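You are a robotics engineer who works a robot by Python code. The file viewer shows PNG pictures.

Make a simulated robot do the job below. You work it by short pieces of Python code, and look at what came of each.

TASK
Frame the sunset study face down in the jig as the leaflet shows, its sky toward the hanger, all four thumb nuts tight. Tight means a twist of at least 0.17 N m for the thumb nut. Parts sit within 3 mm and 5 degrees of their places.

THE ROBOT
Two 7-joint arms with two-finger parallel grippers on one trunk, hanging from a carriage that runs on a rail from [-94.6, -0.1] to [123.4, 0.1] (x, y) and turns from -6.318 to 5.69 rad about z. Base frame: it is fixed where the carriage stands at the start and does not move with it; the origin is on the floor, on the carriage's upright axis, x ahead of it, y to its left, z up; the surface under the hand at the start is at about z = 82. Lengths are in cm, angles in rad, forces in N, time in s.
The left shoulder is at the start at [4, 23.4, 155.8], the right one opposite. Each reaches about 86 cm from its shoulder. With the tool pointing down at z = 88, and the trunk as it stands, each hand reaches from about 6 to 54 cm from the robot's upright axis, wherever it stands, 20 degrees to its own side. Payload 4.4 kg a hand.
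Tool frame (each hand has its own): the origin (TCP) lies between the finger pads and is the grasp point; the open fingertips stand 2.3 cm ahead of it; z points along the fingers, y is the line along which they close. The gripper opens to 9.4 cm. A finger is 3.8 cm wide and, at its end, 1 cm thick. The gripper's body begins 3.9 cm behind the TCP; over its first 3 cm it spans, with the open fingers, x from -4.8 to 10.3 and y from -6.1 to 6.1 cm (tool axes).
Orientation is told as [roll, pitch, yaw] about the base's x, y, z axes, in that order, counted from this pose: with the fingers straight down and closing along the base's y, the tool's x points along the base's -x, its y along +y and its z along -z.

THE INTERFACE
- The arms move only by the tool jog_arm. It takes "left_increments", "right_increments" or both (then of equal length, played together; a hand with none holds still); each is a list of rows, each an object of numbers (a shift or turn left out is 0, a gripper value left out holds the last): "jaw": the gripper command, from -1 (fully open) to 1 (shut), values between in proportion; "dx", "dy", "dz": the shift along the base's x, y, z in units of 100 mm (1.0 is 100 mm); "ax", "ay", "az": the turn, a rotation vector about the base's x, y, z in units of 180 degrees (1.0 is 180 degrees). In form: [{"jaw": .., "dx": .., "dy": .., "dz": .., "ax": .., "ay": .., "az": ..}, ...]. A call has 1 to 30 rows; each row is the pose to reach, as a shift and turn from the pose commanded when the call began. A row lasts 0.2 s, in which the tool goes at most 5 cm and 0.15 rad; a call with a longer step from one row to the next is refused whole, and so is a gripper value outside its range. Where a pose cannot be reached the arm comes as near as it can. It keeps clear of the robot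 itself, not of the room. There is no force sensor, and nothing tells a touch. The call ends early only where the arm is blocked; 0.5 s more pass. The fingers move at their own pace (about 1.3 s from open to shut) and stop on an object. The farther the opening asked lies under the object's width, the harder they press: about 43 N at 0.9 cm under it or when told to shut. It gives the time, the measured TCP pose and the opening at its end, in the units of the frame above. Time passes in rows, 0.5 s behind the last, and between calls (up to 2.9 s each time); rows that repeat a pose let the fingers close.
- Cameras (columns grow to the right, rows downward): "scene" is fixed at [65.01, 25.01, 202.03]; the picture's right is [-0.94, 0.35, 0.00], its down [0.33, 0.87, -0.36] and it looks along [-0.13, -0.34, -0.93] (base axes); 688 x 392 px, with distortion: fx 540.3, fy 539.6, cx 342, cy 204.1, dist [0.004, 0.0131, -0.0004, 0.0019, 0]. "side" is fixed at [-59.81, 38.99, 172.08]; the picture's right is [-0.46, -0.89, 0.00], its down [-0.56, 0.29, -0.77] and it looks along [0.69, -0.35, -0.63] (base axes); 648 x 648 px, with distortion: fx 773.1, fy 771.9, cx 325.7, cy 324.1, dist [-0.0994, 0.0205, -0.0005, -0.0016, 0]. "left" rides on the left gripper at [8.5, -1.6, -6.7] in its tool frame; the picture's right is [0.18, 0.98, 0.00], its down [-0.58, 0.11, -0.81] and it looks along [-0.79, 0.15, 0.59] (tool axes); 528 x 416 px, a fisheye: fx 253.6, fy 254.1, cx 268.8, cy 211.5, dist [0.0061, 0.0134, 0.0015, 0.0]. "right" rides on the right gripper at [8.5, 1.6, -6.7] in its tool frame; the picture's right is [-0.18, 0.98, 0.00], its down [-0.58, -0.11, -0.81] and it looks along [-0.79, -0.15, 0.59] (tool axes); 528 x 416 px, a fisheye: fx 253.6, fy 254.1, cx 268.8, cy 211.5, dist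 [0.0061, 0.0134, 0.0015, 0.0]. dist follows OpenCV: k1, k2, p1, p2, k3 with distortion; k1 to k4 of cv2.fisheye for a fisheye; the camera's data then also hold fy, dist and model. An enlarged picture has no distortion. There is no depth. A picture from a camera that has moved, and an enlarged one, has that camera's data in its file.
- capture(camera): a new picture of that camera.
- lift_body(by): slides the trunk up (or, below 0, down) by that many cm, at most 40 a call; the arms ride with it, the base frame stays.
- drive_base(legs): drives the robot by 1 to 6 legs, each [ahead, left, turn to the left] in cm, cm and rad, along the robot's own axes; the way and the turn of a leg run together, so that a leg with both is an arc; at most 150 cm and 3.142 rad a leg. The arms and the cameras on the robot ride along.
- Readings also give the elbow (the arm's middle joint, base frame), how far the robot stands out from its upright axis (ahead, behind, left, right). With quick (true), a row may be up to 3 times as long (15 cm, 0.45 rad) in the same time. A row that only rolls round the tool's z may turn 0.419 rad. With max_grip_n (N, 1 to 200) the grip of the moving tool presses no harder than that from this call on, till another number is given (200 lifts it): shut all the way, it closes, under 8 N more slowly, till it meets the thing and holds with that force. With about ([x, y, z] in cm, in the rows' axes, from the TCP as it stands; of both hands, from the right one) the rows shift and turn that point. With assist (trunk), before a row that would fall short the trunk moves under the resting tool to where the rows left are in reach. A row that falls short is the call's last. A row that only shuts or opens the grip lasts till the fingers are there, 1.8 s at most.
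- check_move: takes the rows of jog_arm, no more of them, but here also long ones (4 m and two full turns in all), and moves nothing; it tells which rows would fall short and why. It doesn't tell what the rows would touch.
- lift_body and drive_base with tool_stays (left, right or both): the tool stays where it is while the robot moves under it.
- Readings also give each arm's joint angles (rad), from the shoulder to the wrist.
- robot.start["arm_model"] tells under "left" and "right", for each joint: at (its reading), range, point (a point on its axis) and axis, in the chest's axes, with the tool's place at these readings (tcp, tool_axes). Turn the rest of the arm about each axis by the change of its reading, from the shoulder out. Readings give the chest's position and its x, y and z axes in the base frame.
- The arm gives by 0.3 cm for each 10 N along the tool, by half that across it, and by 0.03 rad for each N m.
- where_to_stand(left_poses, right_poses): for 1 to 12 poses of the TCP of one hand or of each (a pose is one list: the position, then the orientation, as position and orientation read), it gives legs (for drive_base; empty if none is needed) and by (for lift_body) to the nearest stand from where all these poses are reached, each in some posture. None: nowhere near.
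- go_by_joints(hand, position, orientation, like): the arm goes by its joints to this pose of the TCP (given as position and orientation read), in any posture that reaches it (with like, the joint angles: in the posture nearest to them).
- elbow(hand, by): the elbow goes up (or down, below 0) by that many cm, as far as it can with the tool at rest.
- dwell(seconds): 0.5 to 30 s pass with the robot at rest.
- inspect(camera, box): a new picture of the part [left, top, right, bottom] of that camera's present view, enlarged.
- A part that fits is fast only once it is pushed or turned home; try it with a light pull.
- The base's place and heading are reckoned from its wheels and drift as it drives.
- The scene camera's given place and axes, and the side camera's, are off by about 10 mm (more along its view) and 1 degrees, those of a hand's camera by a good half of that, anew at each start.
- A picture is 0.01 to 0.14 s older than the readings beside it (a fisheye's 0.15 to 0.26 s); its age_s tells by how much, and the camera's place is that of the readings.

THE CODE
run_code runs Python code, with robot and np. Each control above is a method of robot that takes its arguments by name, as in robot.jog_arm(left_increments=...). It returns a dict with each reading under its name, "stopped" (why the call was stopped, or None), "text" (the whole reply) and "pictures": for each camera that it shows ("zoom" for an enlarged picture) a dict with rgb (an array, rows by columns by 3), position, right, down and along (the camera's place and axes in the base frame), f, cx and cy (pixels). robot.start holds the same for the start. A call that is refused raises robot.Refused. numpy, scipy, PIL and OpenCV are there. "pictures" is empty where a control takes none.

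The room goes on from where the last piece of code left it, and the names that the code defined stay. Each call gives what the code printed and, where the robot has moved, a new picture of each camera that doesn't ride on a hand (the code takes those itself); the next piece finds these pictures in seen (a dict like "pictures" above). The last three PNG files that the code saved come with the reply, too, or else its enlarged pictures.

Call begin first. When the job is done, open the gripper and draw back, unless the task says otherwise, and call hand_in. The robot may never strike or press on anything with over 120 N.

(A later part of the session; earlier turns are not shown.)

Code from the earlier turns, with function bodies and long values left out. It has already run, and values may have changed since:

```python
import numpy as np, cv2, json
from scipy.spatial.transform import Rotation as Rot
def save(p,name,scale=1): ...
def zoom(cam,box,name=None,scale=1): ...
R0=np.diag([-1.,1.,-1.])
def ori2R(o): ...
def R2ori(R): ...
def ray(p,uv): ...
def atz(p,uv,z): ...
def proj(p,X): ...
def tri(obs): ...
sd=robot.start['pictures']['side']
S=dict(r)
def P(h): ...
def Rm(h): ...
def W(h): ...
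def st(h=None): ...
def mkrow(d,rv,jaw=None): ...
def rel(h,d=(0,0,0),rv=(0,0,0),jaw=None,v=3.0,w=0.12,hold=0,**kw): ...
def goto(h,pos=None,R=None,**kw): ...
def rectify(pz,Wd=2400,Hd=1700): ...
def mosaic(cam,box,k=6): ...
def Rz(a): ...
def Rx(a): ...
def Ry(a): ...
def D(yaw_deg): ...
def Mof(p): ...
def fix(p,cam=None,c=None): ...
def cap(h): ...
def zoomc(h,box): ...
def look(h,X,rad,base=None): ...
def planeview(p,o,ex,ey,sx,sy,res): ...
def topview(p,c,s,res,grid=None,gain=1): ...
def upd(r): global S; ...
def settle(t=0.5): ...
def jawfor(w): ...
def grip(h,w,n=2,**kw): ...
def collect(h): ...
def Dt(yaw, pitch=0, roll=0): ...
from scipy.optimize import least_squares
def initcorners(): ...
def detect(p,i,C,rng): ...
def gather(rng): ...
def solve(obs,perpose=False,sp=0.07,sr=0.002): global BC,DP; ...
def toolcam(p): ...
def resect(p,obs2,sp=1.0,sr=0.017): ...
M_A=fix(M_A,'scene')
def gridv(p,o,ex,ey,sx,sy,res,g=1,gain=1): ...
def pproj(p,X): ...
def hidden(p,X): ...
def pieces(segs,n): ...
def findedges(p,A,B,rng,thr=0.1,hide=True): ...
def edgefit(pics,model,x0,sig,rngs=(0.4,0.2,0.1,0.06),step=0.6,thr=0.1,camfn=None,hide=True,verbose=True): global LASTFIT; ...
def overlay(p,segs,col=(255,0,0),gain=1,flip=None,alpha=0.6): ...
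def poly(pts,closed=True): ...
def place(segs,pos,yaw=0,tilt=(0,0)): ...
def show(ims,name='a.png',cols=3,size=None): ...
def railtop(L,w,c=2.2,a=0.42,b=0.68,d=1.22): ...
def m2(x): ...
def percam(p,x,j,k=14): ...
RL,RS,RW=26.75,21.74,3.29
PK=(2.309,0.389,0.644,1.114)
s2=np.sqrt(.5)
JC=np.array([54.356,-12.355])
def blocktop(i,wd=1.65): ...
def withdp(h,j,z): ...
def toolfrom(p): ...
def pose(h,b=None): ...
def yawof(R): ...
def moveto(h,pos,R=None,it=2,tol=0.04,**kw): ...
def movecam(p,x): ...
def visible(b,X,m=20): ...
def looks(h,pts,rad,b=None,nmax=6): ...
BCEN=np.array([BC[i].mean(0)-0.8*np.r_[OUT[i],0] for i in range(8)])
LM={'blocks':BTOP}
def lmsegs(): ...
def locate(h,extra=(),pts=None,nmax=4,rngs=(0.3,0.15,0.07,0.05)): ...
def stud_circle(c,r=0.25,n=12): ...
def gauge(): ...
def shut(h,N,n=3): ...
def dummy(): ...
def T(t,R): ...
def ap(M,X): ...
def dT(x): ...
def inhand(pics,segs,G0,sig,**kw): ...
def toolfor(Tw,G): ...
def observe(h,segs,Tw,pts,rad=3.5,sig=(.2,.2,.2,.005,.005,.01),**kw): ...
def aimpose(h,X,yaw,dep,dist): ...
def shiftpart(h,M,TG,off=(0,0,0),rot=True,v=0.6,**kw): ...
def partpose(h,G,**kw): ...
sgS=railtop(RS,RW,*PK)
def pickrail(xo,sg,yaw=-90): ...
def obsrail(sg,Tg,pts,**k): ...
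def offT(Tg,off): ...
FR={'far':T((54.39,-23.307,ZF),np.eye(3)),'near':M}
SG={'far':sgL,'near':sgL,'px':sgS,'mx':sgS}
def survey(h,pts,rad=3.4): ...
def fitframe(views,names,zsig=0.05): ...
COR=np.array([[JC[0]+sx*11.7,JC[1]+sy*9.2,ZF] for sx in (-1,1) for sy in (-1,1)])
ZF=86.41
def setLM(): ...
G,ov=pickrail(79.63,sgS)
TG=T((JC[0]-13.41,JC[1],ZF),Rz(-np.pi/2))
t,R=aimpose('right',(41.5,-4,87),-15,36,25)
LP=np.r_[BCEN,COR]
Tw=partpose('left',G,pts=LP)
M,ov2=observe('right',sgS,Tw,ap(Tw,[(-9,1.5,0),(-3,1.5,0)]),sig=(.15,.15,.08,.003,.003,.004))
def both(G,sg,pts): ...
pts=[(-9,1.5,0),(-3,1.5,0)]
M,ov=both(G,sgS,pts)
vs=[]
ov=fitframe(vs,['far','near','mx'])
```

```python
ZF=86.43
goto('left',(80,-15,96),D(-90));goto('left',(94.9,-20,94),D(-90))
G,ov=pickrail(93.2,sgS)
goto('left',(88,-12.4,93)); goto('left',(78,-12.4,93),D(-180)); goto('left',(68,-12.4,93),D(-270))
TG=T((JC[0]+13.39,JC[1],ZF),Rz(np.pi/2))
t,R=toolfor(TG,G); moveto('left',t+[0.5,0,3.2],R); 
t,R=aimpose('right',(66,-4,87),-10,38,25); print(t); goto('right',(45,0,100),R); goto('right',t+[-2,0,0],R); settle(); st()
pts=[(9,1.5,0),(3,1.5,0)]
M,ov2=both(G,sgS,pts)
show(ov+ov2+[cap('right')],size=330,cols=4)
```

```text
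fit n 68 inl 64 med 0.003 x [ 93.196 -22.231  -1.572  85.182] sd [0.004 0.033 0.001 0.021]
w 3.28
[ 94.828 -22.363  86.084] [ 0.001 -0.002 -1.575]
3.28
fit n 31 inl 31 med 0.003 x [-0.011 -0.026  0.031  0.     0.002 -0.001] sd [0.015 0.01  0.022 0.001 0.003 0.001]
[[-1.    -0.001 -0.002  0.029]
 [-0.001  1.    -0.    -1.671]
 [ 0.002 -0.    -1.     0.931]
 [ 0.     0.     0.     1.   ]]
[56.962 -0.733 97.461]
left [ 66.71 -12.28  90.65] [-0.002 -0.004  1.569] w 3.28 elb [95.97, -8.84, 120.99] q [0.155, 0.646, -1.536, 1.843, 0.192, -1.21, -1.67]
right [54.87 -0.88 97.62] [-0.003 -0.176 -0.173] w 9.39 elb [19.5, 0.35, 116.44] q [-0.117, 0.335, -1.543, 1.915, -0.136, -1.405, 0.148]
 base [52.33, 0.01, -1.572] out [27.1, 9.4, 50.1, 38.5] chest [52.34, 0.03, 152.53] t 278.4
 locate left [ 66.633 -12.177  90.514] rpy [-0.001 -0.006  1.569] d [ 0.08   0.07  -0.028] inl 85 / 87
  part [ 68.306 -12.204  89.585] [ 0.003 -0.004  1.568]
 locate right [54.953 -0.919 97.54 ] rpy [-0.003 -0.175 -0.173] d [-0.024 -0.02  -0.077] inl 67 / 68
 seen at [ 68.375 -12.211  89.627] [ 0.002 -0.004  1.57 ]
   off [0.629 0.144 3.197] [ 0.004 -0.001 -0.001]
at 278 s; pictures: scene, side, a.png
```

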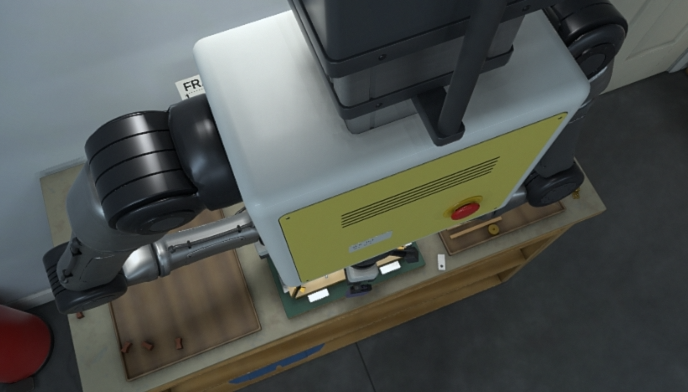

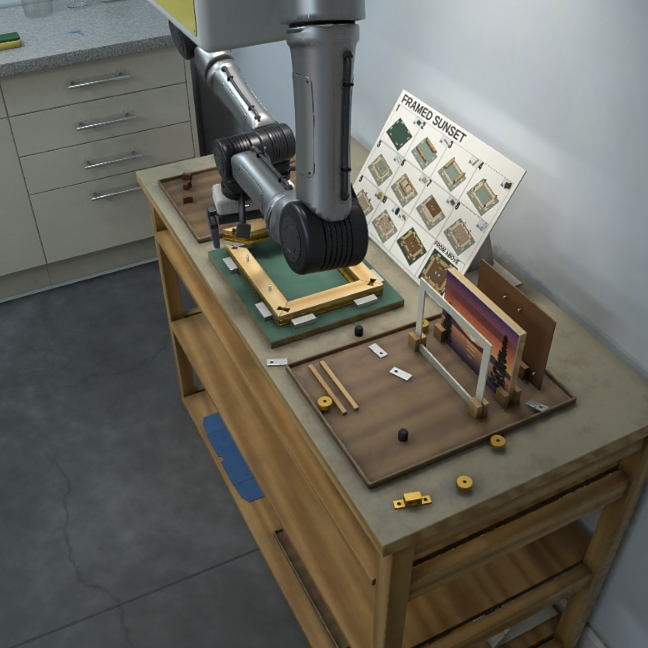

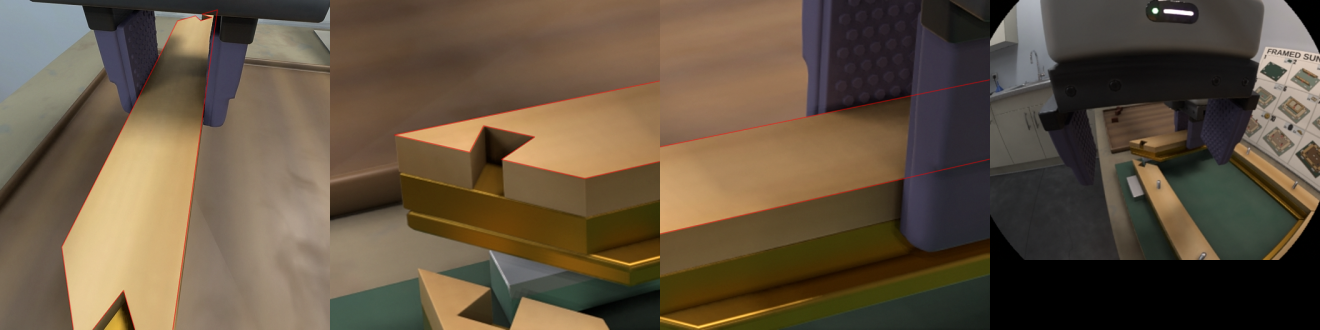

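```python
shiftpart('left',M,TG,(0.45,0,1.4)); M,ov=both(G,sgS,pts)
shiftpart('left',M,TG,(0.05,0,1.25),rot=False); M,ov=both(G,sgS,pts)
assert np.abs(M[:2,3]-TG[:2,3]).max()<0.2
shiftpart('left',M,TG,(0,0,0.5),rot=False,v=0.4); M,ov=both(G,sgS,pts)
assert M[2,3]-ZF<0.7
shiftpart('left',M,TG,(-0.02,0,-0.06),rot=False,v=0.4); M,ov=both(G,sgS,pts)
assert M[2,3]-ZF<0.1
grip('left',5.0,n=3); rel('left',(0,0,6),v=1.5,hold=1)
FR['px']=M; goto('right',(26,-2,102),D(-30)); grip('left',9.42)
vs=[]
goto('left',(56,-14,98),Dt(-270,10)); vs.append(survey('left',COR))
goto('left',(56,-12,97),Dt(-180,10)); vs.append(survey('left',COR))
goto('left',(54,-8,98),Dt(-90,10)); vs.append(survey('left',COR))
ov=fitframe(vs,['far','near','mx','px']); setLM()
show(ov[-4:],size=300,cols=4)
```

```text
locate left [ 66.587 -12.419  88.884] rpy [0.002 0.001 1.569] d [0.093 0.149 0.15 ] inl 48 / 48
  part [ 68.256 -12.451  87.95 ] [-0.001  0.003  1.569]
 locate right [54.93  -0.911 97.536] rpy [-0.003 -0.174 -0.173] d [-0.035 -0.012 -0.078] inl 67 / 68
 seen at [ 68.225 -12.433  87.956] [-0.002  0.004  1.571]
   off [ 0.479 -0.078  1.526] [-0.004  0.001 -0.   ]
 locate left [ 66.107 -12.425  88.512] rpy [0.    0.003 1.569] d [ 0.114  0.075 -0.005] inl 26 / 26
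  part [ 67.778 -12.459  87.58 ] [-0.003  0.004  1.569]
 locate right [54.9   -0.902 97.534] rpy [-0.003 -0.174 -0.173] d [-0.083 -0.003 -0.078] inl 68 / 70
 seen at [ 67.736 -12.436  87.567] [-0.004  0.004  1.57 ]
   off [-0.01  -0.081  1.137] [-0.005  0.    -0.001]
 locate left [ 65.957 -12.305  88.055] rpy [0.002 0.001 1.568] d [ 0.064 -0.053  0.247] inl 60 / 69
  part [ 67.626 -12.339  87.121] [-0.     0.003  1.568]
 locate right [54.923 -0.917 97.548] rpy [-0.003 -0.174 -0.173] d [-0.041 -0.015 -0.068] inl 68 / 69
 seen at [ 67.735 -12.357  87.16 ] [-0.002  0.004  1.571]
   off [-0.011 -0.002  0.73 ] [-0.004  0.002 -0.   ]
Traceback (most recent call last):
  File "code39", line 6, in <module>
    assert M[2,3]-ZF<0.7
           ^^^^^^^^^^^^^
AssertionError
at 281 s; pictures: scene, side, 879_zoom.png, 880_zoom.png, 881_zoom.png
```

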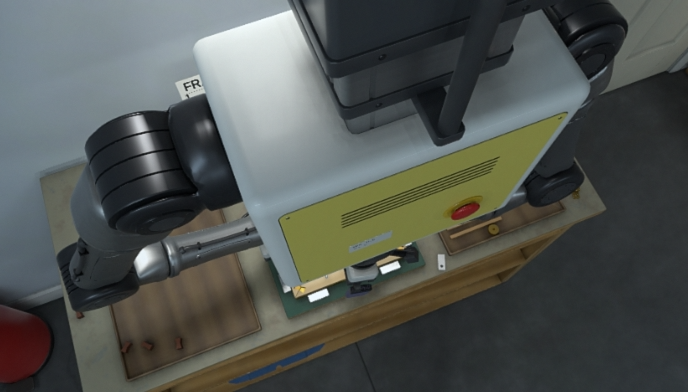

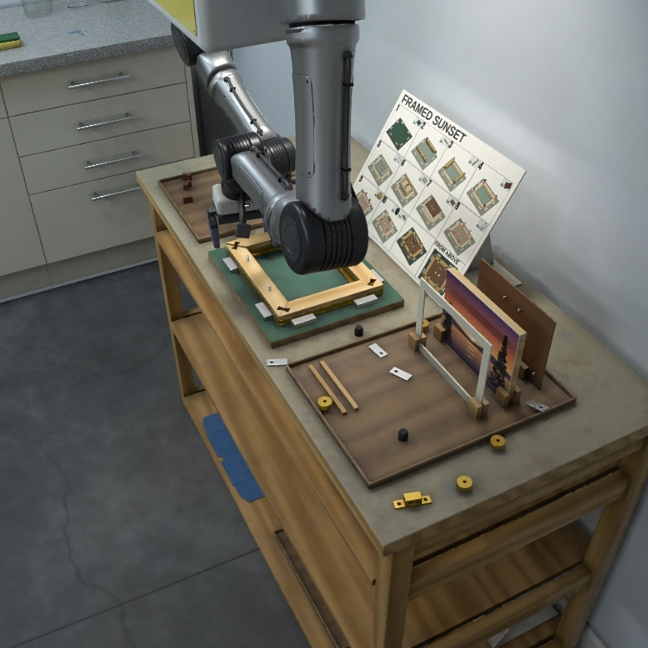

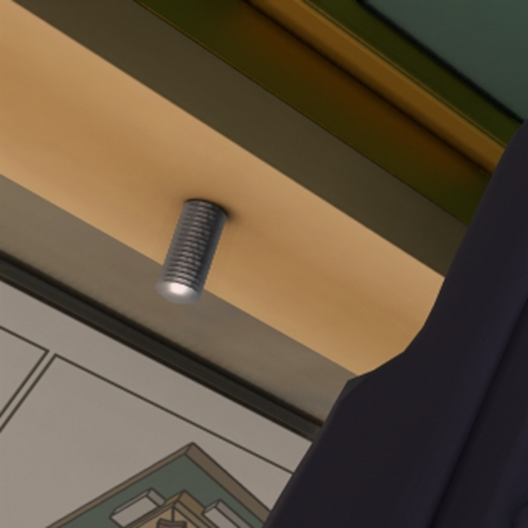

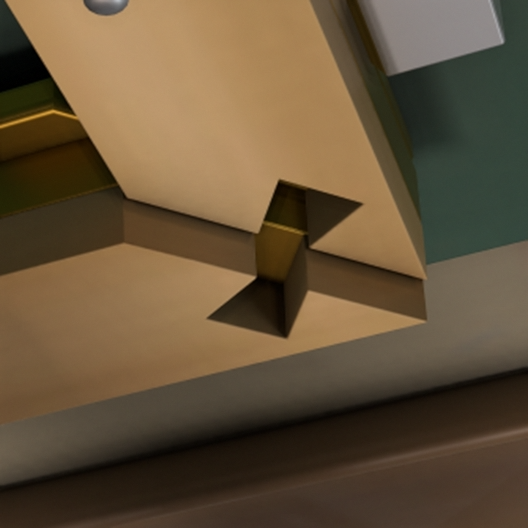

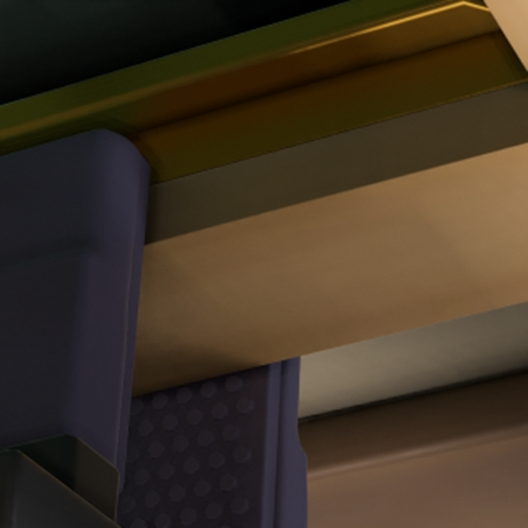

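```python
rel('left',(0,0,-0.3),hold=2); M,ov=both(G,sgS,pts); print(P('left'))
show(ov,size=300)
```

```text
locate left [ 66.064 -12.293  87.67 ] rpy [-0.     0.003  1.569] d [ 0.029  0.026 -0.017] inl 88 / 90
  part [ 67.735 -12.327  86.739] [-0.003  0.003  1.569]
 locate right [54.925 -0.929 97.54 ] rpy [-0.003 -0.175 -0.174] d [-0.051 -0.027 -0.077] inl 67 / 68
 seen at [ 67.671 -12.298  86.71 ] [-0.004  0.004  1.569]
   off [-0.075  0.057  0.28 ] [-0.005  0.    -0.002]
[ 66.07 -12.32  87.63]
at 282 s; pictures: scene, side, a.png
```

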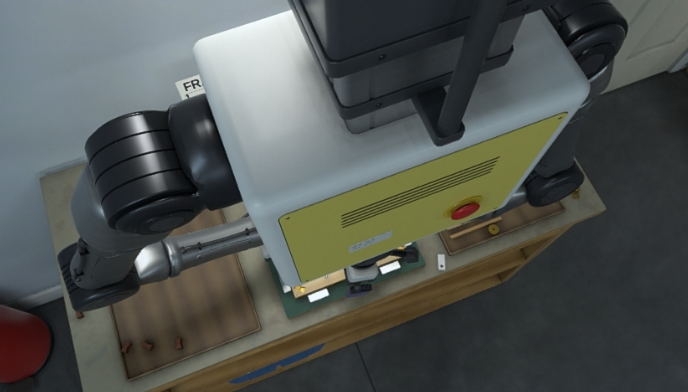

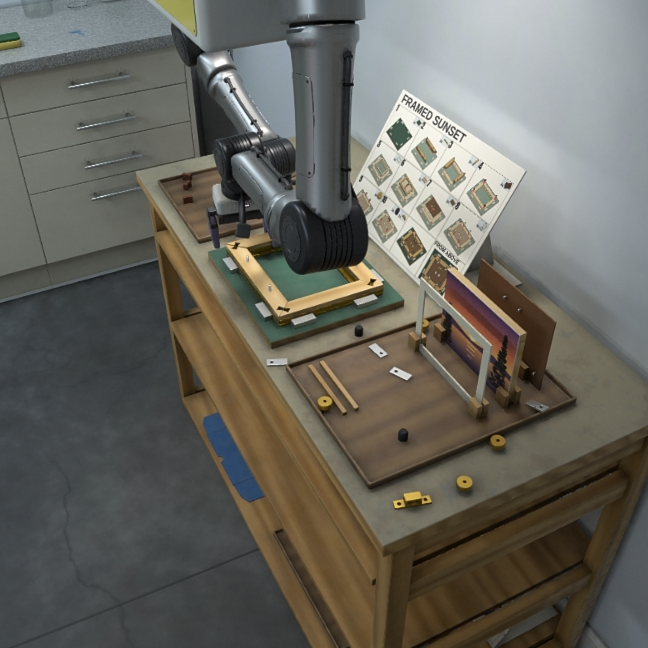

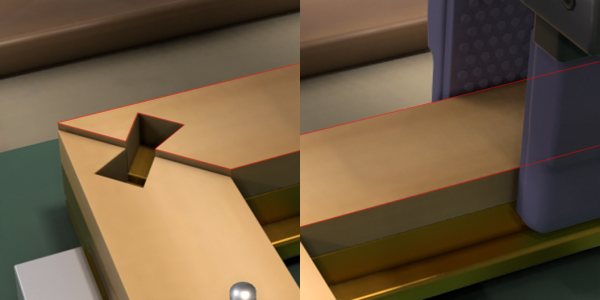

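```python
rel('left',(0.04,-0.03,-0.33),hold=3); M,ov=both(G,sgS,pts)
assert M[2,3]-ZF<0.1
grip('left',5.0,n=3); rel('left',(0,0,6),v=1.5,hold=1)
FR['px']=M; goto('right',(26,-2,102),D(-30)); grip('left',9.42)
vs=[]
goto('left',(56,-14,98),Dt(-270,10)); vs.append(survey('left',COR))
goto('left',(56,-12,97),Dt(-180,10)); vs.append(survey('left',COR))
goto('left',(54,-8,98),Dt(-90,10)); vs.append(survey('left',COR))
ov=fitframe(vs,['far','near','mx','px']); setLM()
show(ov[-4:],size=300,cols=4)
```

```text
locate left [ 66.085 -12.293  87.395] rpy [ 0.    -0.002  1.568] d [ 0.172 -0.044  0.052] inl 80 / 88
  part [ 67.756 -12.325  86.464] [0.    0.    1.568]
 locate right [54.95  -0.933 97.541] rpy [-0.003 -0.174 -0.174] d [-0.031 -0.019 -0.059] inl 74 / 74
 seen at [ 67.699 -12.317  86.439] [0.    0.    1.567]
   off [-0.047  0.038  0.009] [ 0.     0.    -0.004]
inl 589 / 606
far [ -0.058 -10.94   86.432] yaw 0.0001
near [-0.033 10.942 86.432] yaw -3.1415
mx [-13.447   0.009  86.432] yaw -1.5701
px [13.375  0.042 86.432] yaw 1.5689
at 298 s; pictures: scene, side, a.png
```

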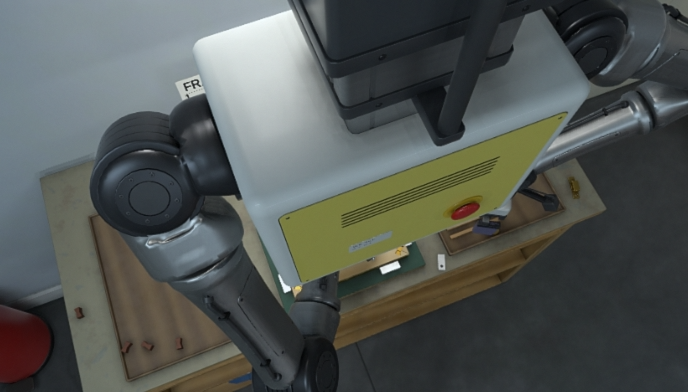

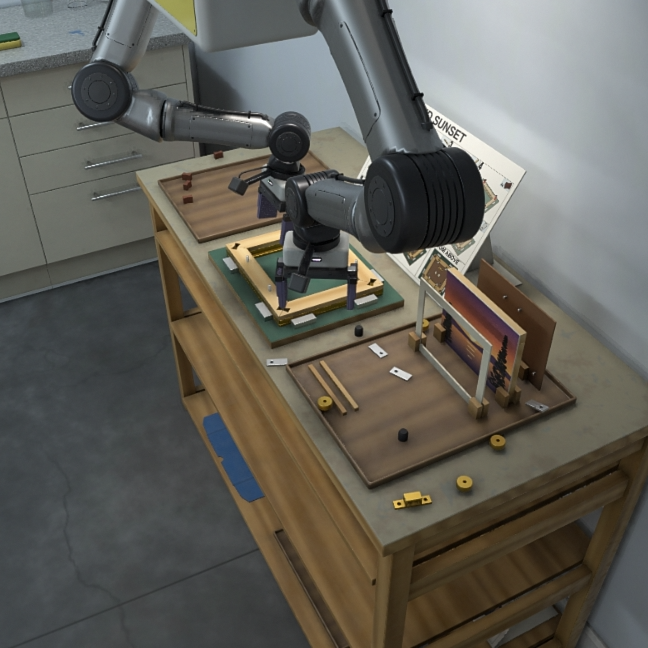

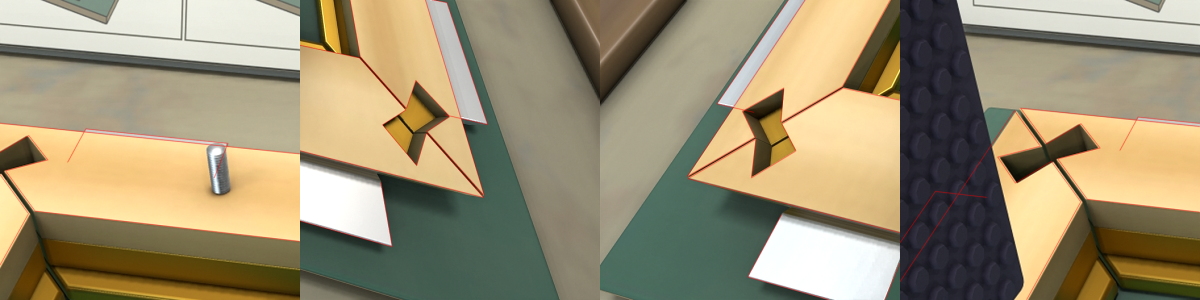

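```python
sdd=fix(sd,'side'); print('cabinet foot',atz(sdd,[[20,293],[150,255]],0),'counter edge',atz(sdd,[[20,66],[185,33]],90))
KP=np.array([[113.1,-16.4,83.9],[105.1,-5.3,84.4],[100.8,-4.0,84.3],[94.3,-1.8,84.3]])
KV={i:[] for i in range(4)}
goto('left',(80,-6,96),D(-90))
for pos,o in (((99,-2,92),(-90,5)),((100,-4,92),(-180,15)),((103,-8,92),(-20,0))):
    goto('left',pos,Dt(*o)); settle(); b=cap('left')
    for i in range(4):
        if visible(b,KP[i]): KV[i].append(look('left',KP[i],2.4,b))
    st('left')
print({i:len(KV[i]) for i in KV})
show([p for i in range(4) for p in KV[i]],size=300,cols=5)
```

```text
cabinet foot [[200.088  39.324   0.   ]
 [202.189 -12.853   0.   ]] counter edge [[185.311  20.549  90.   ]
 [189.19  -33.72   90.   ]]
left [98.89 -1.98 91.97] [ 0.004  0.09  -1.567] w 9.38 elb [99.96, 17.2, 133.52] q [-0.944, 0.71, 0.007, 1.74, 0.609, -0.853, 0.143]
 base [52.33, 0.01, -1.572] out [27.1, 25.6, 55.2, 62.3] chest [52.34, 0.03, 152.56] t 302.6
left [100.1   -3.93  92.08] [-0.003  0.259  3.141] w 9.38 elb [107.04, 8.44, 135.69] q [-0.771, 1.023, -0.496, 1.775, 0.119, -0.831, -0.602]
 base [52.33, 0.01, -1.572] out [27.1, 16.0, 62.8, 62.3] chest [52.34, 0.03, 152.56] t 306.2
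left [102.91  -8.02  91.95] [ 0.003  0.003 -0.353] w 9.38 elb [91.17, 16.76, 125.5] q [-0.738, 0.393, 0.387, 1.644, 0.623, -1.091, 0.848]
 base [52.33, 0.01, -1.572] out [27.1, 24.0, 55.6, 62.3] chest [52.43, -0.09, 152.84] t 311.9
{0: 1, 1: 3, 2: 3, 3: 2}
at 312 s; pictures: scene, side, a.png
```

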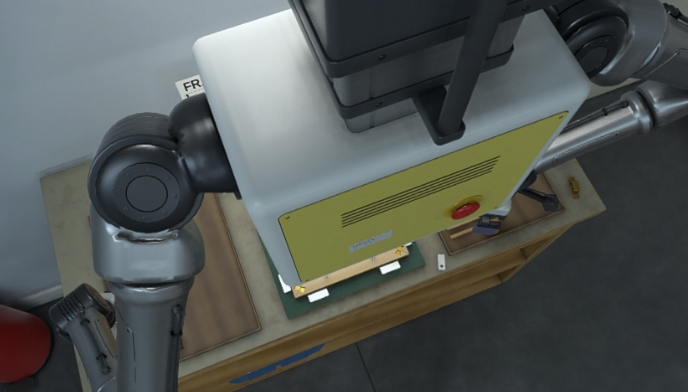

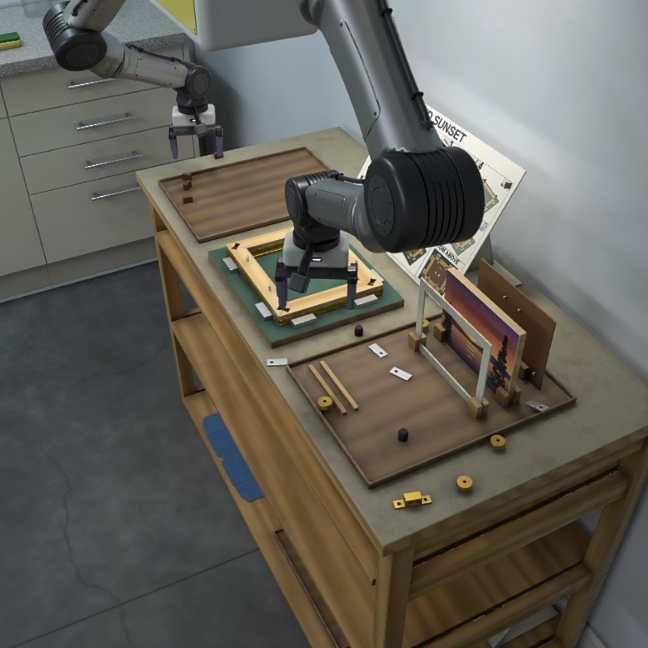

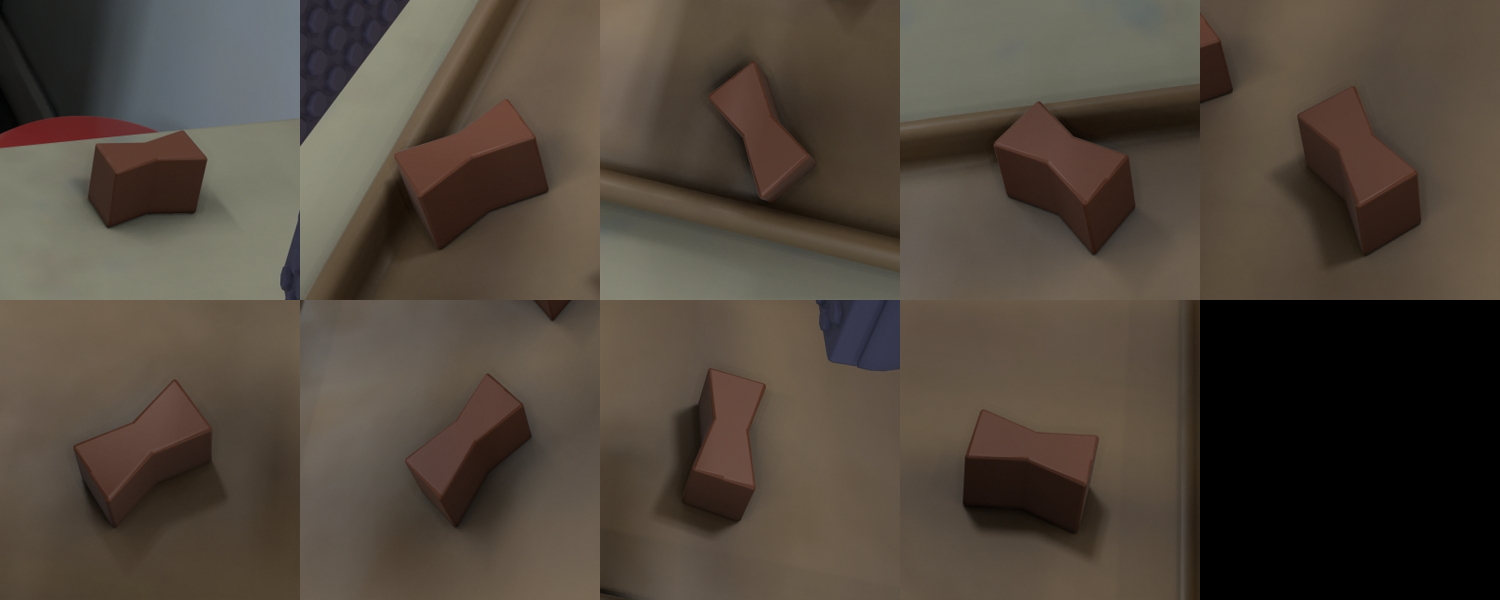

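```python
def edgefit(pics,model,x0,sig,rngs=(0.4,0.2,0.1,0.06),step=0.6,thr=0.1,camfn=None,hide=True,verbose=True,vis=None):
    x0=np.array(x0,float);x=x0.copy();sig=np.array(sig,float)
    sg=np.asarray(model(x0)); n=np.maximum(1,np.round(np.linalg.norm(sg[:,1]-sg[:,0],axis=1)/step)).astype(int)
    cf=camfn or (lambda p,x,j:p)
    for p in pics:
        if 'sq' not in p: p['sq']=cv2.GaussianBlur(np.sqrt(p['rgb'].astype(np.float32)+5),(0,0),0.8)
    for rng in rngs:
        A,B,idx=pieces(model(x),n); E=[findedges(cf(p,x,j),A,B,rng,thr,hide) for j,p in enumerate(pics)]
        if vis: E=[e[np.asarray(vis(cf(p,x,j),x))[idx[e[:,0].astype(int)]]] for j,(p,e) in enumerate(zip(pics,E))]
        def f(y):
            xx=x0+y*sig; A,B,_=pieces(model(xx),n); C=(A+B)/2; o=[]
            for j,(p,e) in enumerate(zip(pics,E)):
                if len(e): o.append(((pproj(cf(p,xx,j),C[e[:,0].astype(int)])-e[:,1:3])*e[:,3:5]).sum(1)/e[:,5])
            o=np.concatenate(o) if o else np.zeros(0); fs=max(0.012,rng/5)
            u=o/fs; return np.r_[np.sign(u)*np.sqrt(np.log1p(u*u))*fs/0.02,y],o
        s=least_squares(lambda y:f(y)[0],(x-x0)/sig,max_nfev=25); x=x0+s.x*sig
    o=f(s.x)[1]; sd=np.sqrt(np.diag(np.linalg.inv(s.jac.T@s.jac)))*sig
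    if verbose: print('fit n',len(o),'inl',int((abs(o)<0.03).sum()),'med %.3f'%np.median(abs(o)) if len(o) else None,'x',x[:14],'sd',sd[:14])
    global LASTFIT; LASTFIT=dict(n=len(o),inl=int((abs(o)<0.03).sum()),sd=sd)
    return x
def prism(pts,h):
    pts=np.array(pts,float); top=np.c_[pts,np.zeros(len(pts))]; bot=top-[0,0,h]
    return np.concatenate([poly(top),poly(bot),np.stack([top,bot],1)])
def prismvis(segs,cam,smooth=False):
    n=len(segs)//3; e=segs[:n,1]-segs[:n,0]; up=segs[2*n,0]-segs[2*n,1]; nr=np.cross(e,up)
    f=((cam-segs[:n,0])*nr).sum(1)>0
    return np.r_[np.ones(n,bool),f,(f^np.roll(f,1)) if smooth else (f|np.roll(f,1))]
def keysh(l=1.05,b=0.58,a=0.33,h=1.6): return prism([(l,-b),(l,b),(0,a),(-l,b),(-l,-a*0-b),(0,-a)],h)
def viewidx(V): return np.unique([tuple(v['o0']) for v in V],axis=0,return_inverse=True)[1].ravel()
def shifted(p,d): q=dict(p); q['position']=p['position']+d; return q
def yawfrom(p,a,b,z): A=atz(p,[a,b],z); d=A[1]-A[0]; return np.arctan2(d[1],d[0])
KY=[yawfrom(M_A,(68,830),(84,878),83.9),yawfrom(M_A,(350,1093),(381,1035),84.3),yawfrom(M_A,(462,1043),(513,1066),84.3),yawfrom(M_A,(677,1012),(684,1074),84.3)]
print(np.degrees(KY))
KX={}
for i in (2,1,3):
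    V=KV[i]; vi=viewidx(V)
    mod=lambda x:place(keysh(*x[4:8]),x[:3],x[3]); cf=lambda p,x,j:shifted(p,x[8+3*vi[j]:11+3*vi[j]])
    x=edgefit(V,mod,np.r_[KP[i],KY[i],1.05,.58,.33,1.6,np.zeros(9)],[.4,.4,.3,.15,.1,.1,.1,.3]+[.06]*9,camfn=cf,step=0.3,thr=0.06,rngs=(0.5,0.4,0.25,0.12,0.06,0.04),vis=lambda p,x:prismvis(mod(x),p['position']))
    KX[i]=(x,[overlay(cf(p,x,j),mod(x)[prismvis(mod(x),p['position'])],col=(0,255,0),gain=1.5) for j,p in enumerate(V)])
show([o for i in KX for o in KX[i][1]],size=280,cols=4)
```

```text
[  95.83  -133.536  136.075   81.351]
fit n 160 inl 153 med 0.006 x [100.761  -4.058  84.24    2.337   1.087   0.566   0.313   1.624   0.046  -0.03   -0.017  -0.034   0.003   0.016] sd [0.036 0.038 0.076 0.004 0.006 0.006 0.007 0.02  0.043 0.044 0.049 0.037 0.048 0.052]
fit n 159 inl 155 med 0.005 x [105.001  -5.391  84.18   -2.322   1.081   0.587   0.344   1.551   0.02   -0.023   0.009  -0.006  -0.008   0.005] sd [0.044 0.04  0.077 0.003 0.006 0.005 0.006 0.014 0.046 0.044 0.049 0.039 0.048 0.047]
fit n 112 inl 110 med 0.006 x [94.309 -1.965 84.25   1.413  1.085  0.579  0.307  1.604 -0.014 -0.017  0.035  0.014  0.02  -0.033] sd [0.063 0.05  0.108 0.004 0.008 0.006 0.009 0.023 0.052 0.051 0.053 0.053 0.051 0.052]
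at 312 s; pictures: a.png
```

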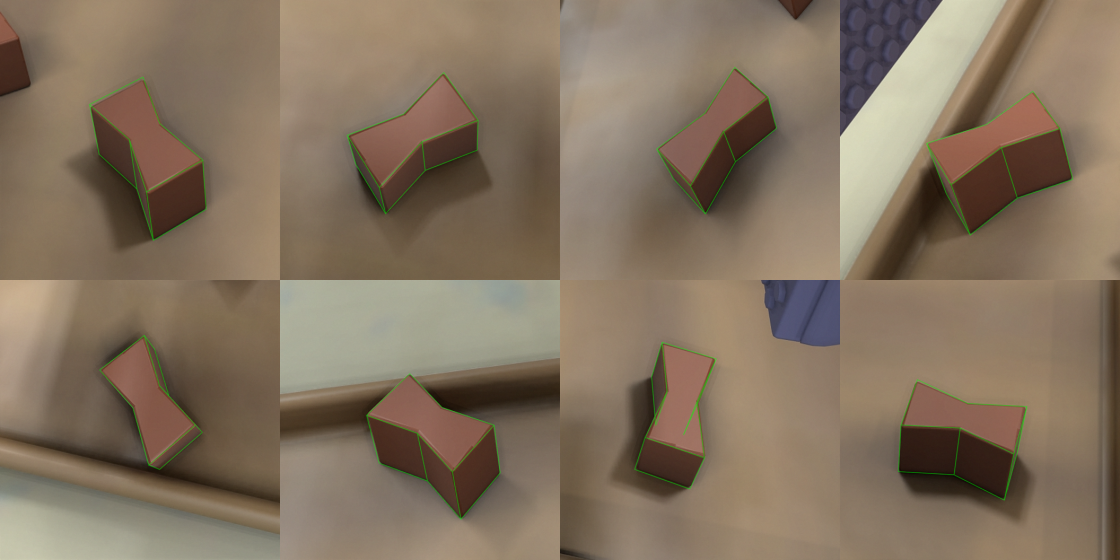

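```python
KEY=keysh(1.088,0.58,0.322,1.6)
class Part:
    def __init__(s,segs,vis=None,step=0.3,thr=0.06): s.segs=segs; s.vis=vis or (lambda sg,c:np.ones(len(sg),bool)); s.step=step; s.thr=thr
PKEY=Part(KEY,prismvis)
def fitpart(pics,part,T0,sig,rngs=(0.4,0.25,0.12,0.06,0.04),verbose=False):
    mod=lambda x:ap(T0@dT(x),part.segs)
    x=edgefit(pics,mod,np.zeros(6),sig,step=part.step,thr=part.thr,rngs=rngs,vis=lambda p,x:part.vis(mod(x),p['position']),verbose=verbose)
    return T0@dT(x),[overlay(p,mod(x)[part.vis(mod(x),p['position'])],col=(0,255,0),gain=1.4) for p in pics]
def rv(R): return Rot.from_matrix(R).as_rotvec()
def pick(h,part,T0,G,wopen,N,rad=2.6,hover=2.2,yawsig=0.1,lift=5,rngs=(0.6,0.4,0.25,0.12,0.06,0.04),tiltsig=0.004):
    """G: wanted pose of the part in the tool frame"""
    grip(h,wopen,max_grip_n=N); t,R=toolfor(T0,G)
    moveto(h,t-R[:,2]*hover,R,it=1); settle()
    z=look(h,T0[:3,3],rad); T1,ov=fitpart([z],part,T0,[.3,.3,.04,tiltsig,tiltsig,yawsig],rngs)
    print(' pre',T1[:3,3],rv(T1[:3,:3]),LASTFIT['inl'],'/',LASTFIT['n'])
    if LASTFIT['inl']<0.6*LASTFIT['n'] or LASTFIT['n']<10: show(ov); raise RuntimeError('bad fit')
    t,R=toolfor(T1,G); tc,Rc=toolfrom(z)
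    rel(h,t-R[:,2]*0.7-tc,rv(R@Rc.T),v=0.6,hold=2)
    for k in range(3):
        z=look(h,T1[:3,3],rad); T2,ov2=fitpart([z],part,T1,[.15,.15,.04,tiltsig,tiltsig,yawsig/3],rngs[2:])
        T2[2,3]=T1[2,3]*0.5+T2[2,3]*0.5
        t,R=toolfor(T2,G); tc,Rc=toolfrom(z); d=t-tc; d[2]=t[2]-(tc[2]+P(h)[2])/2
        print(' d',d,rv(R@Rc.T),LASTFIT['inl'],'/',LASTFIT['n'])
        if np.abs(d).max()<0.1 or k==2: break
        rel(h,d,rv(R@Rc.T) if k==0 else (0,0,0),v=0.4,hold=2)
    G1=np.linalg.inv(T(tc,Rc))@T2
    print(' w',shut(h,N))
    rel(h,(0,0,lift),v=0.8,hold=1); print(' w',W(h))
    G1=T(G1[:3,3]*[1,0,1],G[:3,:3]); b=cap(h); tc,Rc=toolfrom(b)
    z=toolcam(look(h,ap(T(tc,Rc)@G1,[0,0,-0.3]),rad,b)); G2,ov3=fitpart([z],part,G1,[.15,.05,.08,.02,.03,.02],rngs[2:])
    print(' in hand',G2[:3,3],rv(G2[:3,:3]@G[:3,:3].T),LASTFIT['inl'],'/',LASTFIT['n'])
    return G2,ov+ov2+ov3
GK=T((0,0,1.75),R0)     # key top 0.55 above the fingertips
def wrap(a): return (a+np.pi)%(2*np.pi)-np.pi
goto('left',(96,-3,91),D(-99))
G,ov=pick('left',PKEY,T((94.31,-1.96,84.22),Rz(1.413-np.pi)),GK,2.6,20)
show(ov,size=330)
```

```text
pre [94.268 -1.84  84.206] [-0.001 -0.    -1.701] 49 / 50
 d [-0.089 -0.183 -0.547] [ 0.002 -0.007  0.004] 48 / 51
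 d [ 0.023  0.053 -0.166] [-0.001  0.003 -0.005] 48 / 51
 d [-0.053 -0.128 -0.182] [-0.004  0.004 -0.006] 49 / 51
 w 1.11
 w 1.11
 in hand [-0.175  0.011  1.92 ] [ 0.001 -0.014 -0.006] 11 / 11
at 327 s; pictures: scene, side, a.png
```

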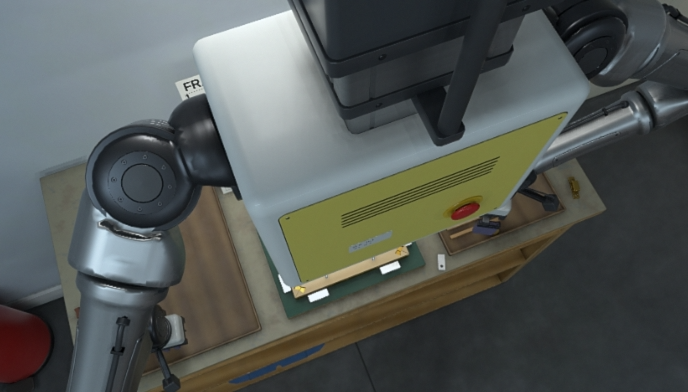

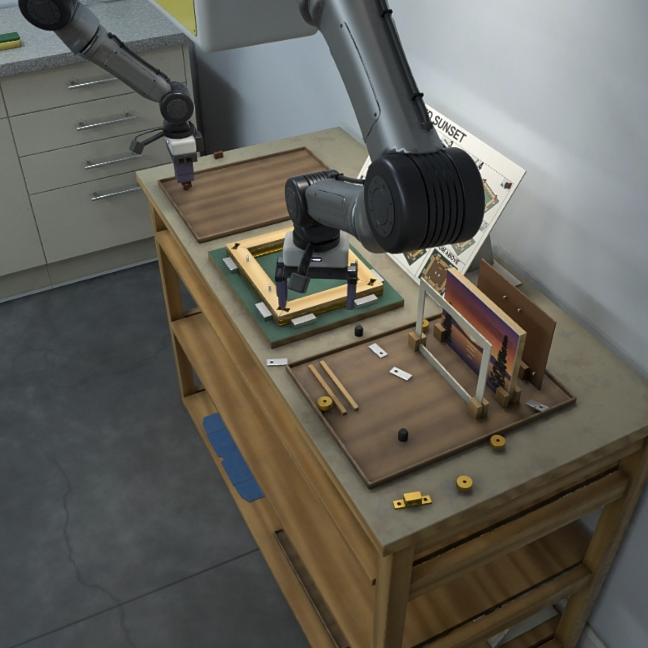

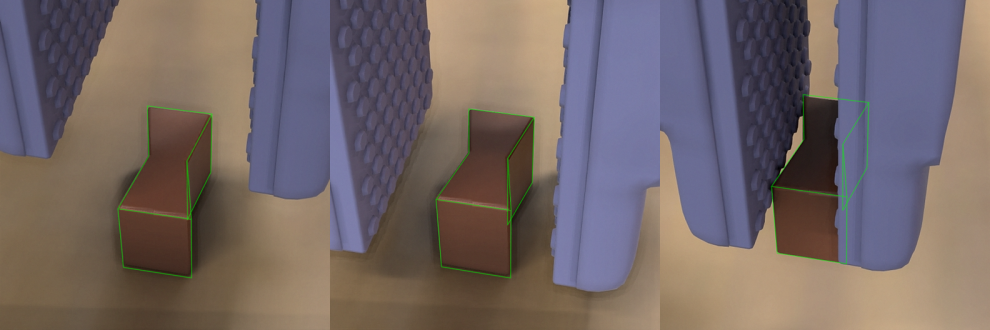

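```python
def pocket(sx,sy):
    a=FR['near' if sy>0 else 'far']; b=FR['px' if sx>0 else 'mx']; C=np.r_[JC+[sx*11.7,sy*9.2],ZF]; out=[]
    for M,L in ((a,RL),(b,RS)):
        c=[ap(M,[s*(L/2-PK[0]*s2-PK[3]*s2*0.6),PK[0]*s2-PK[3]*s2*0.6,0]) for s in (-1,1)]
        out.append(min(c,key=lambda q:np.linalg.norm(q-C)))
    return (out[0]+out[1])/2, np.linalg.norm(out[0]-out[1])-1.2*PK[3]
for sx in (1,-1):
    for sy in (1,-1): print(sx,sy,pocket(sx,sy))
C,_=pocket(1,1); TG=T(C+[0,0,0.6],Rz(np.radians(-225)))
goto('left',(80,-3,92),D(-160)); t,R=toolfor(offT(TG,(0,0,2.0)),G); goto('left',t+[0,0,2],R); moveto('left',t,R,it=1); settle()
def camfit(h,pics,rngs=(0.3,0.15,0.07,0.04),sg=None):
    sg=lmsegs() if sg is None else sg
    return edgefit(pics,lambda x:sg,np.zeros(6),[0.0015]*3+[0.07]*3,camfn=lambda p,x,j:movecam(p,x),rngs=rngs,verbose=False)
def where(h):
    pics=[zoomc(h,[60,10,280,230]),zoomc(h,[260,10,480,230])]; x=camfit(h,pics); t,R=toolfrom(movecam(pics[0],x)); return t,R,pics
t0,R_0,pics=where('left'); print(t0,LASTFIT); c=np.zeros(3)
for d in [(0,0,0),(.1,0,0),(.1,0,0),(-.1,0,0),(-.1,0,0),(0,.1,0),(0,.1,0),(0,.1,0),(0,-.1,0),(0,-.1,0),(0,-.1,0),(0,0,-.1),(0,0,-.1),(0,0,-.1),(0,0,-.1),(0,0,.4)]:
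    rel('left',d,hold=2); c+=d; t,R,_=where('left'); settle(1.0); t2,R2,_=where('left')
    print(c,'err',t-t0-c,'later',t2-t0-c,rv(R2@R_0.T),S['left_joint angles'])
show(pics,size=300)
```

```text
1 1 (array([66.09 , -3.059, 86.432]), np.float64(0.055512774850947855))
1 -1 (array([ 66.061, -21.605,  86.432]), np.float64(0.10971767555000467))
-1 1 (array([42.558, -3.078, 86.432]), np.float64(0.07520697889427708))
-1 -1 (array([ 42.552, -21.623,  86.432]), np.float64(0.06345693943118902))
[66.196 -2.991 91.076] {'n': 114, 'inl': 102, 'sd': array([0.001, 0.001, 0.   , 0.008, 0.02 , 0.018])}
[0. 0. 0.] err [-0.003  0.004  0.003] later [0.001 0.005 0.002] [ 0. -0.  0.] [-0.412, 0.562, -1.063, 1.883, -0.141, -1.21, -1.175]
[0.1 0.  0. ] err [ 0.033 -0.023 -0.015] later [ 0.041 -0.029 -0.011] [-0.  0. -0.] [-0.412, 0.565, -1.063, 1.883, -0.14, -1.208, -1.175]
[0.2 0.  0. ] err [ 0.038 -0.058 -0.017] later [ 0.034 -0.063 -0.016] [ 0.     0.001 -0.   ] [-0.412, 0.567, -1.061, 1.885, -0.138, -1.206, -1.175]
[0.1 0.  0. ] err [ 0.026 -0.04  -0.014] later [ 0.038 -0.028 -0.019] [ 0.001  0.001 -0.   ] [-0.412, 0.565, -1.063, 1.883, -0.14, -1.208, -1.175]
[0. 0. 0.] err [ 0.108 -0.136 -0.003] later [ 0.107 -0.123 -0.002] [ 0.001 -0.    -0.   ] [-0.41, 0.564, -1.063, 1.883, -0.138, -1.21, -1.175]
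[0.  0.1 0. ] err [ 0.031 -0.07   0.076] later [ 0.048 -0.088  0.075] [-0.  0. -0.] [-0.414, 0.564, -1.063, 1.887, -0.141, -1.211, -1.173]
[0.  0.2 0. ] err [-0.016 -0.052  0.066] later [-0.017 -0.056  0.063] [-0.  0.  0.] [-0.415, 0.562, -1.065, 1.885, -0.145, -1.211, -1.171]
[0.  0.3 0. ] err [ 0.023 -0.068  0.059] later [ 0.023 -0.069  0.061] [ 0.     0.001 -0.   ] [-0.417, 0.564, -1.065, 1.885, -0.147, -1.21, -1.171]
[0.  0.2 0. ] err [-0.019 -0.056  0.063] later [-0.013 -0.052  0.062] [-0.001 -0.     0.   ] [-0.415, 0.562, -1.065, 1.885, -0.145, -1.211, -1.171]
[0.  0.1 0. ] err [-0.049 -0.081  0.071] later [-0.055 -0.091  0.068] [ 0.     0.001 -0.   ] [-0.412, 0.562, -1.065, 1.885, -0.143, -1.213, -1.173]
[0. 0. 0.] err [ 0.01  -0.136  0.071] later [ 0.007 -0.123  0.073] [ 0.001  0.    -0.   ] [-0.41, 0.562, -1.063, 1.885, -0.14, -1.213, -1.175]
[ 0.   0.  -0.1] err [ 0.001 -0.119  0.066] later [ 0.003 -0.123  0.067] [ 0.001  0.001 -0.   ] [-0.41, 0.562, -1.063, 1.881, -0.14, -1.21, -1.175]
[ 0.   0.  -0.2] err [ 0.005 -0.104  0.043] later [-0.006 -0.112  0.046] [0.    0.001 0.   ] [-0.408, 0.56, -1.063, 1.878, -0.14, -1.208, -1.175]
[ 0.   0.  -0.3] err [ 0.007 -0.1    0.044] later [-0.008 -0.111  0.053] [-0. -0.  0.] [-0.408, 0.559, -1.063, 1.874, -0.14, -1.204, -1.175]
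[ 0.   0.  -0.4] err [ 0.091 -0.123  0.028] later [ 0.084 -0.132  0.037] [-0.001  0.     0.001] [-0.407, 0.56, -1.063, 1.871, -0.138, -1.201, -1.175]
[0. 0. 0.] err [ 0.095 -0.162 -0.007] later [ 0.064 -0.176 -0.003] [ 0.001  0.001 -0.   ] [-0.408, 0.564, -1.063, 1.883, -0.138, -1.21, -1.175]
at 361 s; pictures: scene, side, a.png
```

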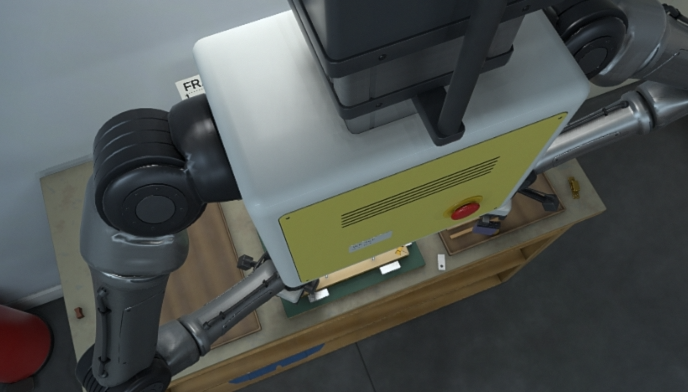

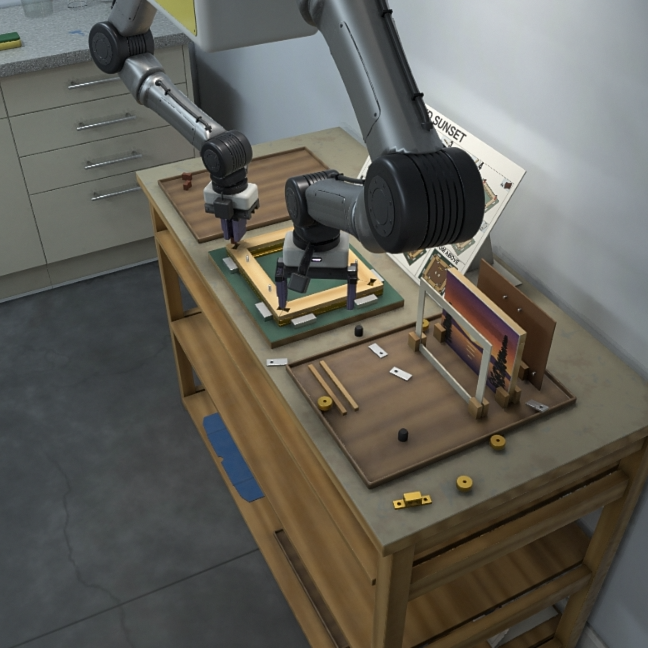

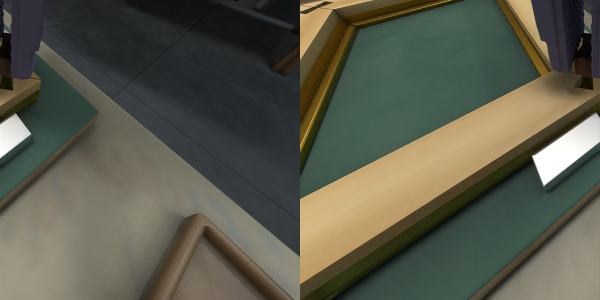

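```python
def subdiv(segs,step):
    segs=np.asarray(segs); n=np.maximum(1,np.round(np.linalg.norm(segs[:,1]-segs[:,0],axis=1)/step)).astype(int)
    idx=np.repeat(np.arange(len(segs)),n); k=np.concatenate([np.arange(m) for m in n]); nn=np.repeat(n,n); A=segs[idx,0];Dd=segs[idx,1]-A
    return np.stack([A+Dd*(k/nn)[:,None],A+Dd*((k+1)/nn)[:,None]],1),idx
def boxhit(o,X,M,lo,hi):
    Mi=np.linalg.inv(M); o=ap(Mi,o); d=ap(Mi,X)-o
    with np.errstate(divide='ignore',invalid='ignore'): a=(np.array(lo)-o)/d;b=(np.array(hi)-o)/d
    t0=np.minimum(a,b).max(1);t1=np.maximum(a,b).min(1); return (t0<t1)&(t0<1.0)&(t1>0)
def fingerhit(o,X,M,w):
    w=w/2; out=np.zeros(len(X),bool)
    for lo,hi in (((-1.95,w+0.06,-4),(1.95,w+1.1,2.33)),((-1.95,-w-1.1,-4),(1.95,-w-0.06,2.33)),((-2.05,w+.1,-4),(2.05,w+1.8,0)),((-2.05,-w-1.8,-4),(2.05,-w-.1,0)),((-3,-6.6,-20),(2.5,6.6,-3.7))): out|=boxhit(o,X,M,lo,hi)
    return out
OCC={}
def joint(h,ho,part,G,gsig=(.1,.04,.1,.015,.02,.015),rad=2.6,wide=True,rngs=(0.3,0.15,0.07,0.04),focus=None,quiet=False):
    b=cap(h); tc,Rc=toolfrom(b); Tw=T(tc,Rc)@G; X=ap(Tw,part.segs.reshape(-1,3).mean(0)-[0,0,0.6]) if focus is None else focus
    pics=[look(h,X,rad,b)]; 
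    if wide: pics+=[zoomc(h,[50,10,280,240]),zoomc(h,[260,10,490,240])]
    nh=len(pics)
    if ho:
        bo=cap(ho); pics+=[look(ho,X,rad,bo)]
        if wide: pics+=[zoomc(ho,[50,10,280,240]),zoomc(ho,[260,10,490,240])]
    L=lmsegs(); near=np.linalg.norm(L.mean(1)-X,axis=1)<3; Ls=np.concatenate([subdiv(L[near],0.35)[0] if near.any() else np.zeros((0,2,3)),subdiv(L[~near],1.2)[0]])
    Ps,pi=subdiv(part.segs,part.step); lo=part.segs.reshape(-1,3).min(0)-0.04;hi=part.segs.reshape(-1,3).max(0)+0.04
    def tool(x): return T(*toolfrom(movecam(b,x[:6])))
    def TW(x): return tool(x)@G@dT(x[12:18])
    mod=lambda x:np.concatenate([Ls,ap(TW(x),Ps)])
    cf=lambda p,x,j:movecam(p,x[:6] if j<nh else x[6:12])
    def vis(p,x):
        o=p['position']; M=TW(x); Pw=ap(M,Ps); vl=np.ones(len(Ls),bool); vp=part.vis(ap(M,part.segs),o)[pi]
        for k in (0,1):
            vl&=~boxhit(o,Ls[:,k],M,lo,hi); vl&=~fingerhit(o,Ls[:,k],tool(x),b['w']); vp&=~fingerhit(o,Pw[:,k],tool(x),b['w'])
            for (Mo,l_,h_) in OCC.values(): vl&=~boxhit(o,Ls[:,k],Mo,l_,h_)
        vp&=Pw[:,:,2].min(1)>getattr(part,'zmin',0)
        return np.r_[vl,vp]
    x=edgefit(pics,mod,np.zeros(18),([0.0015]*3+[0.07]*3)*2+list(gsig),camfn=cf,vis=vis,step=99,thr=part.thr,rngs=rngs,verbose=False)
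    M=TW(x); Gn=G@dT(x[12:18])
    if not quiet: print(' G',Gn[:3,3],rv(Gn[:3,:3]@R0.T),'inl',LASTFIT['inl'],'/',LASTFIT['n'])
    ov=[overlay(cf(pics[j],x,j),mod(x)[vis(cf(pics[j],x,j),x)],col=(0,255,0),gain=1.4,alpha=0.5) for j in ([0,nh] if ho else [0])]
    return M,Gn,ov
def err(M,TG,pt=(0,0,0)):
    return ap(M,pt)-ap(TG,pt), rv(M[:3,:3]@TG[:3,:3].T)
t,R=aimpose('right',C+[0,0,0.5],0,32,24); print(t)
goto('right',(42,-1,100),D(0)); goto('right',t,R); settle()
PKEY.zmin=ZF
M,G,ov=joint('left','right',PKEY,G); print(err(M,TG,(0,0,-1.6)))
show(ov)
```

```text
[56.401 -1.551 95.792]
 G [-0.099 -0.012  1.902] [-0.01  -0.013 -0.031] inl 319 / 472
(array([ 0.112, -0.055,  2.139]), array([-0.014,  0.011,  0.019]))
at 364 s; pictures: scene, side, a.png
```

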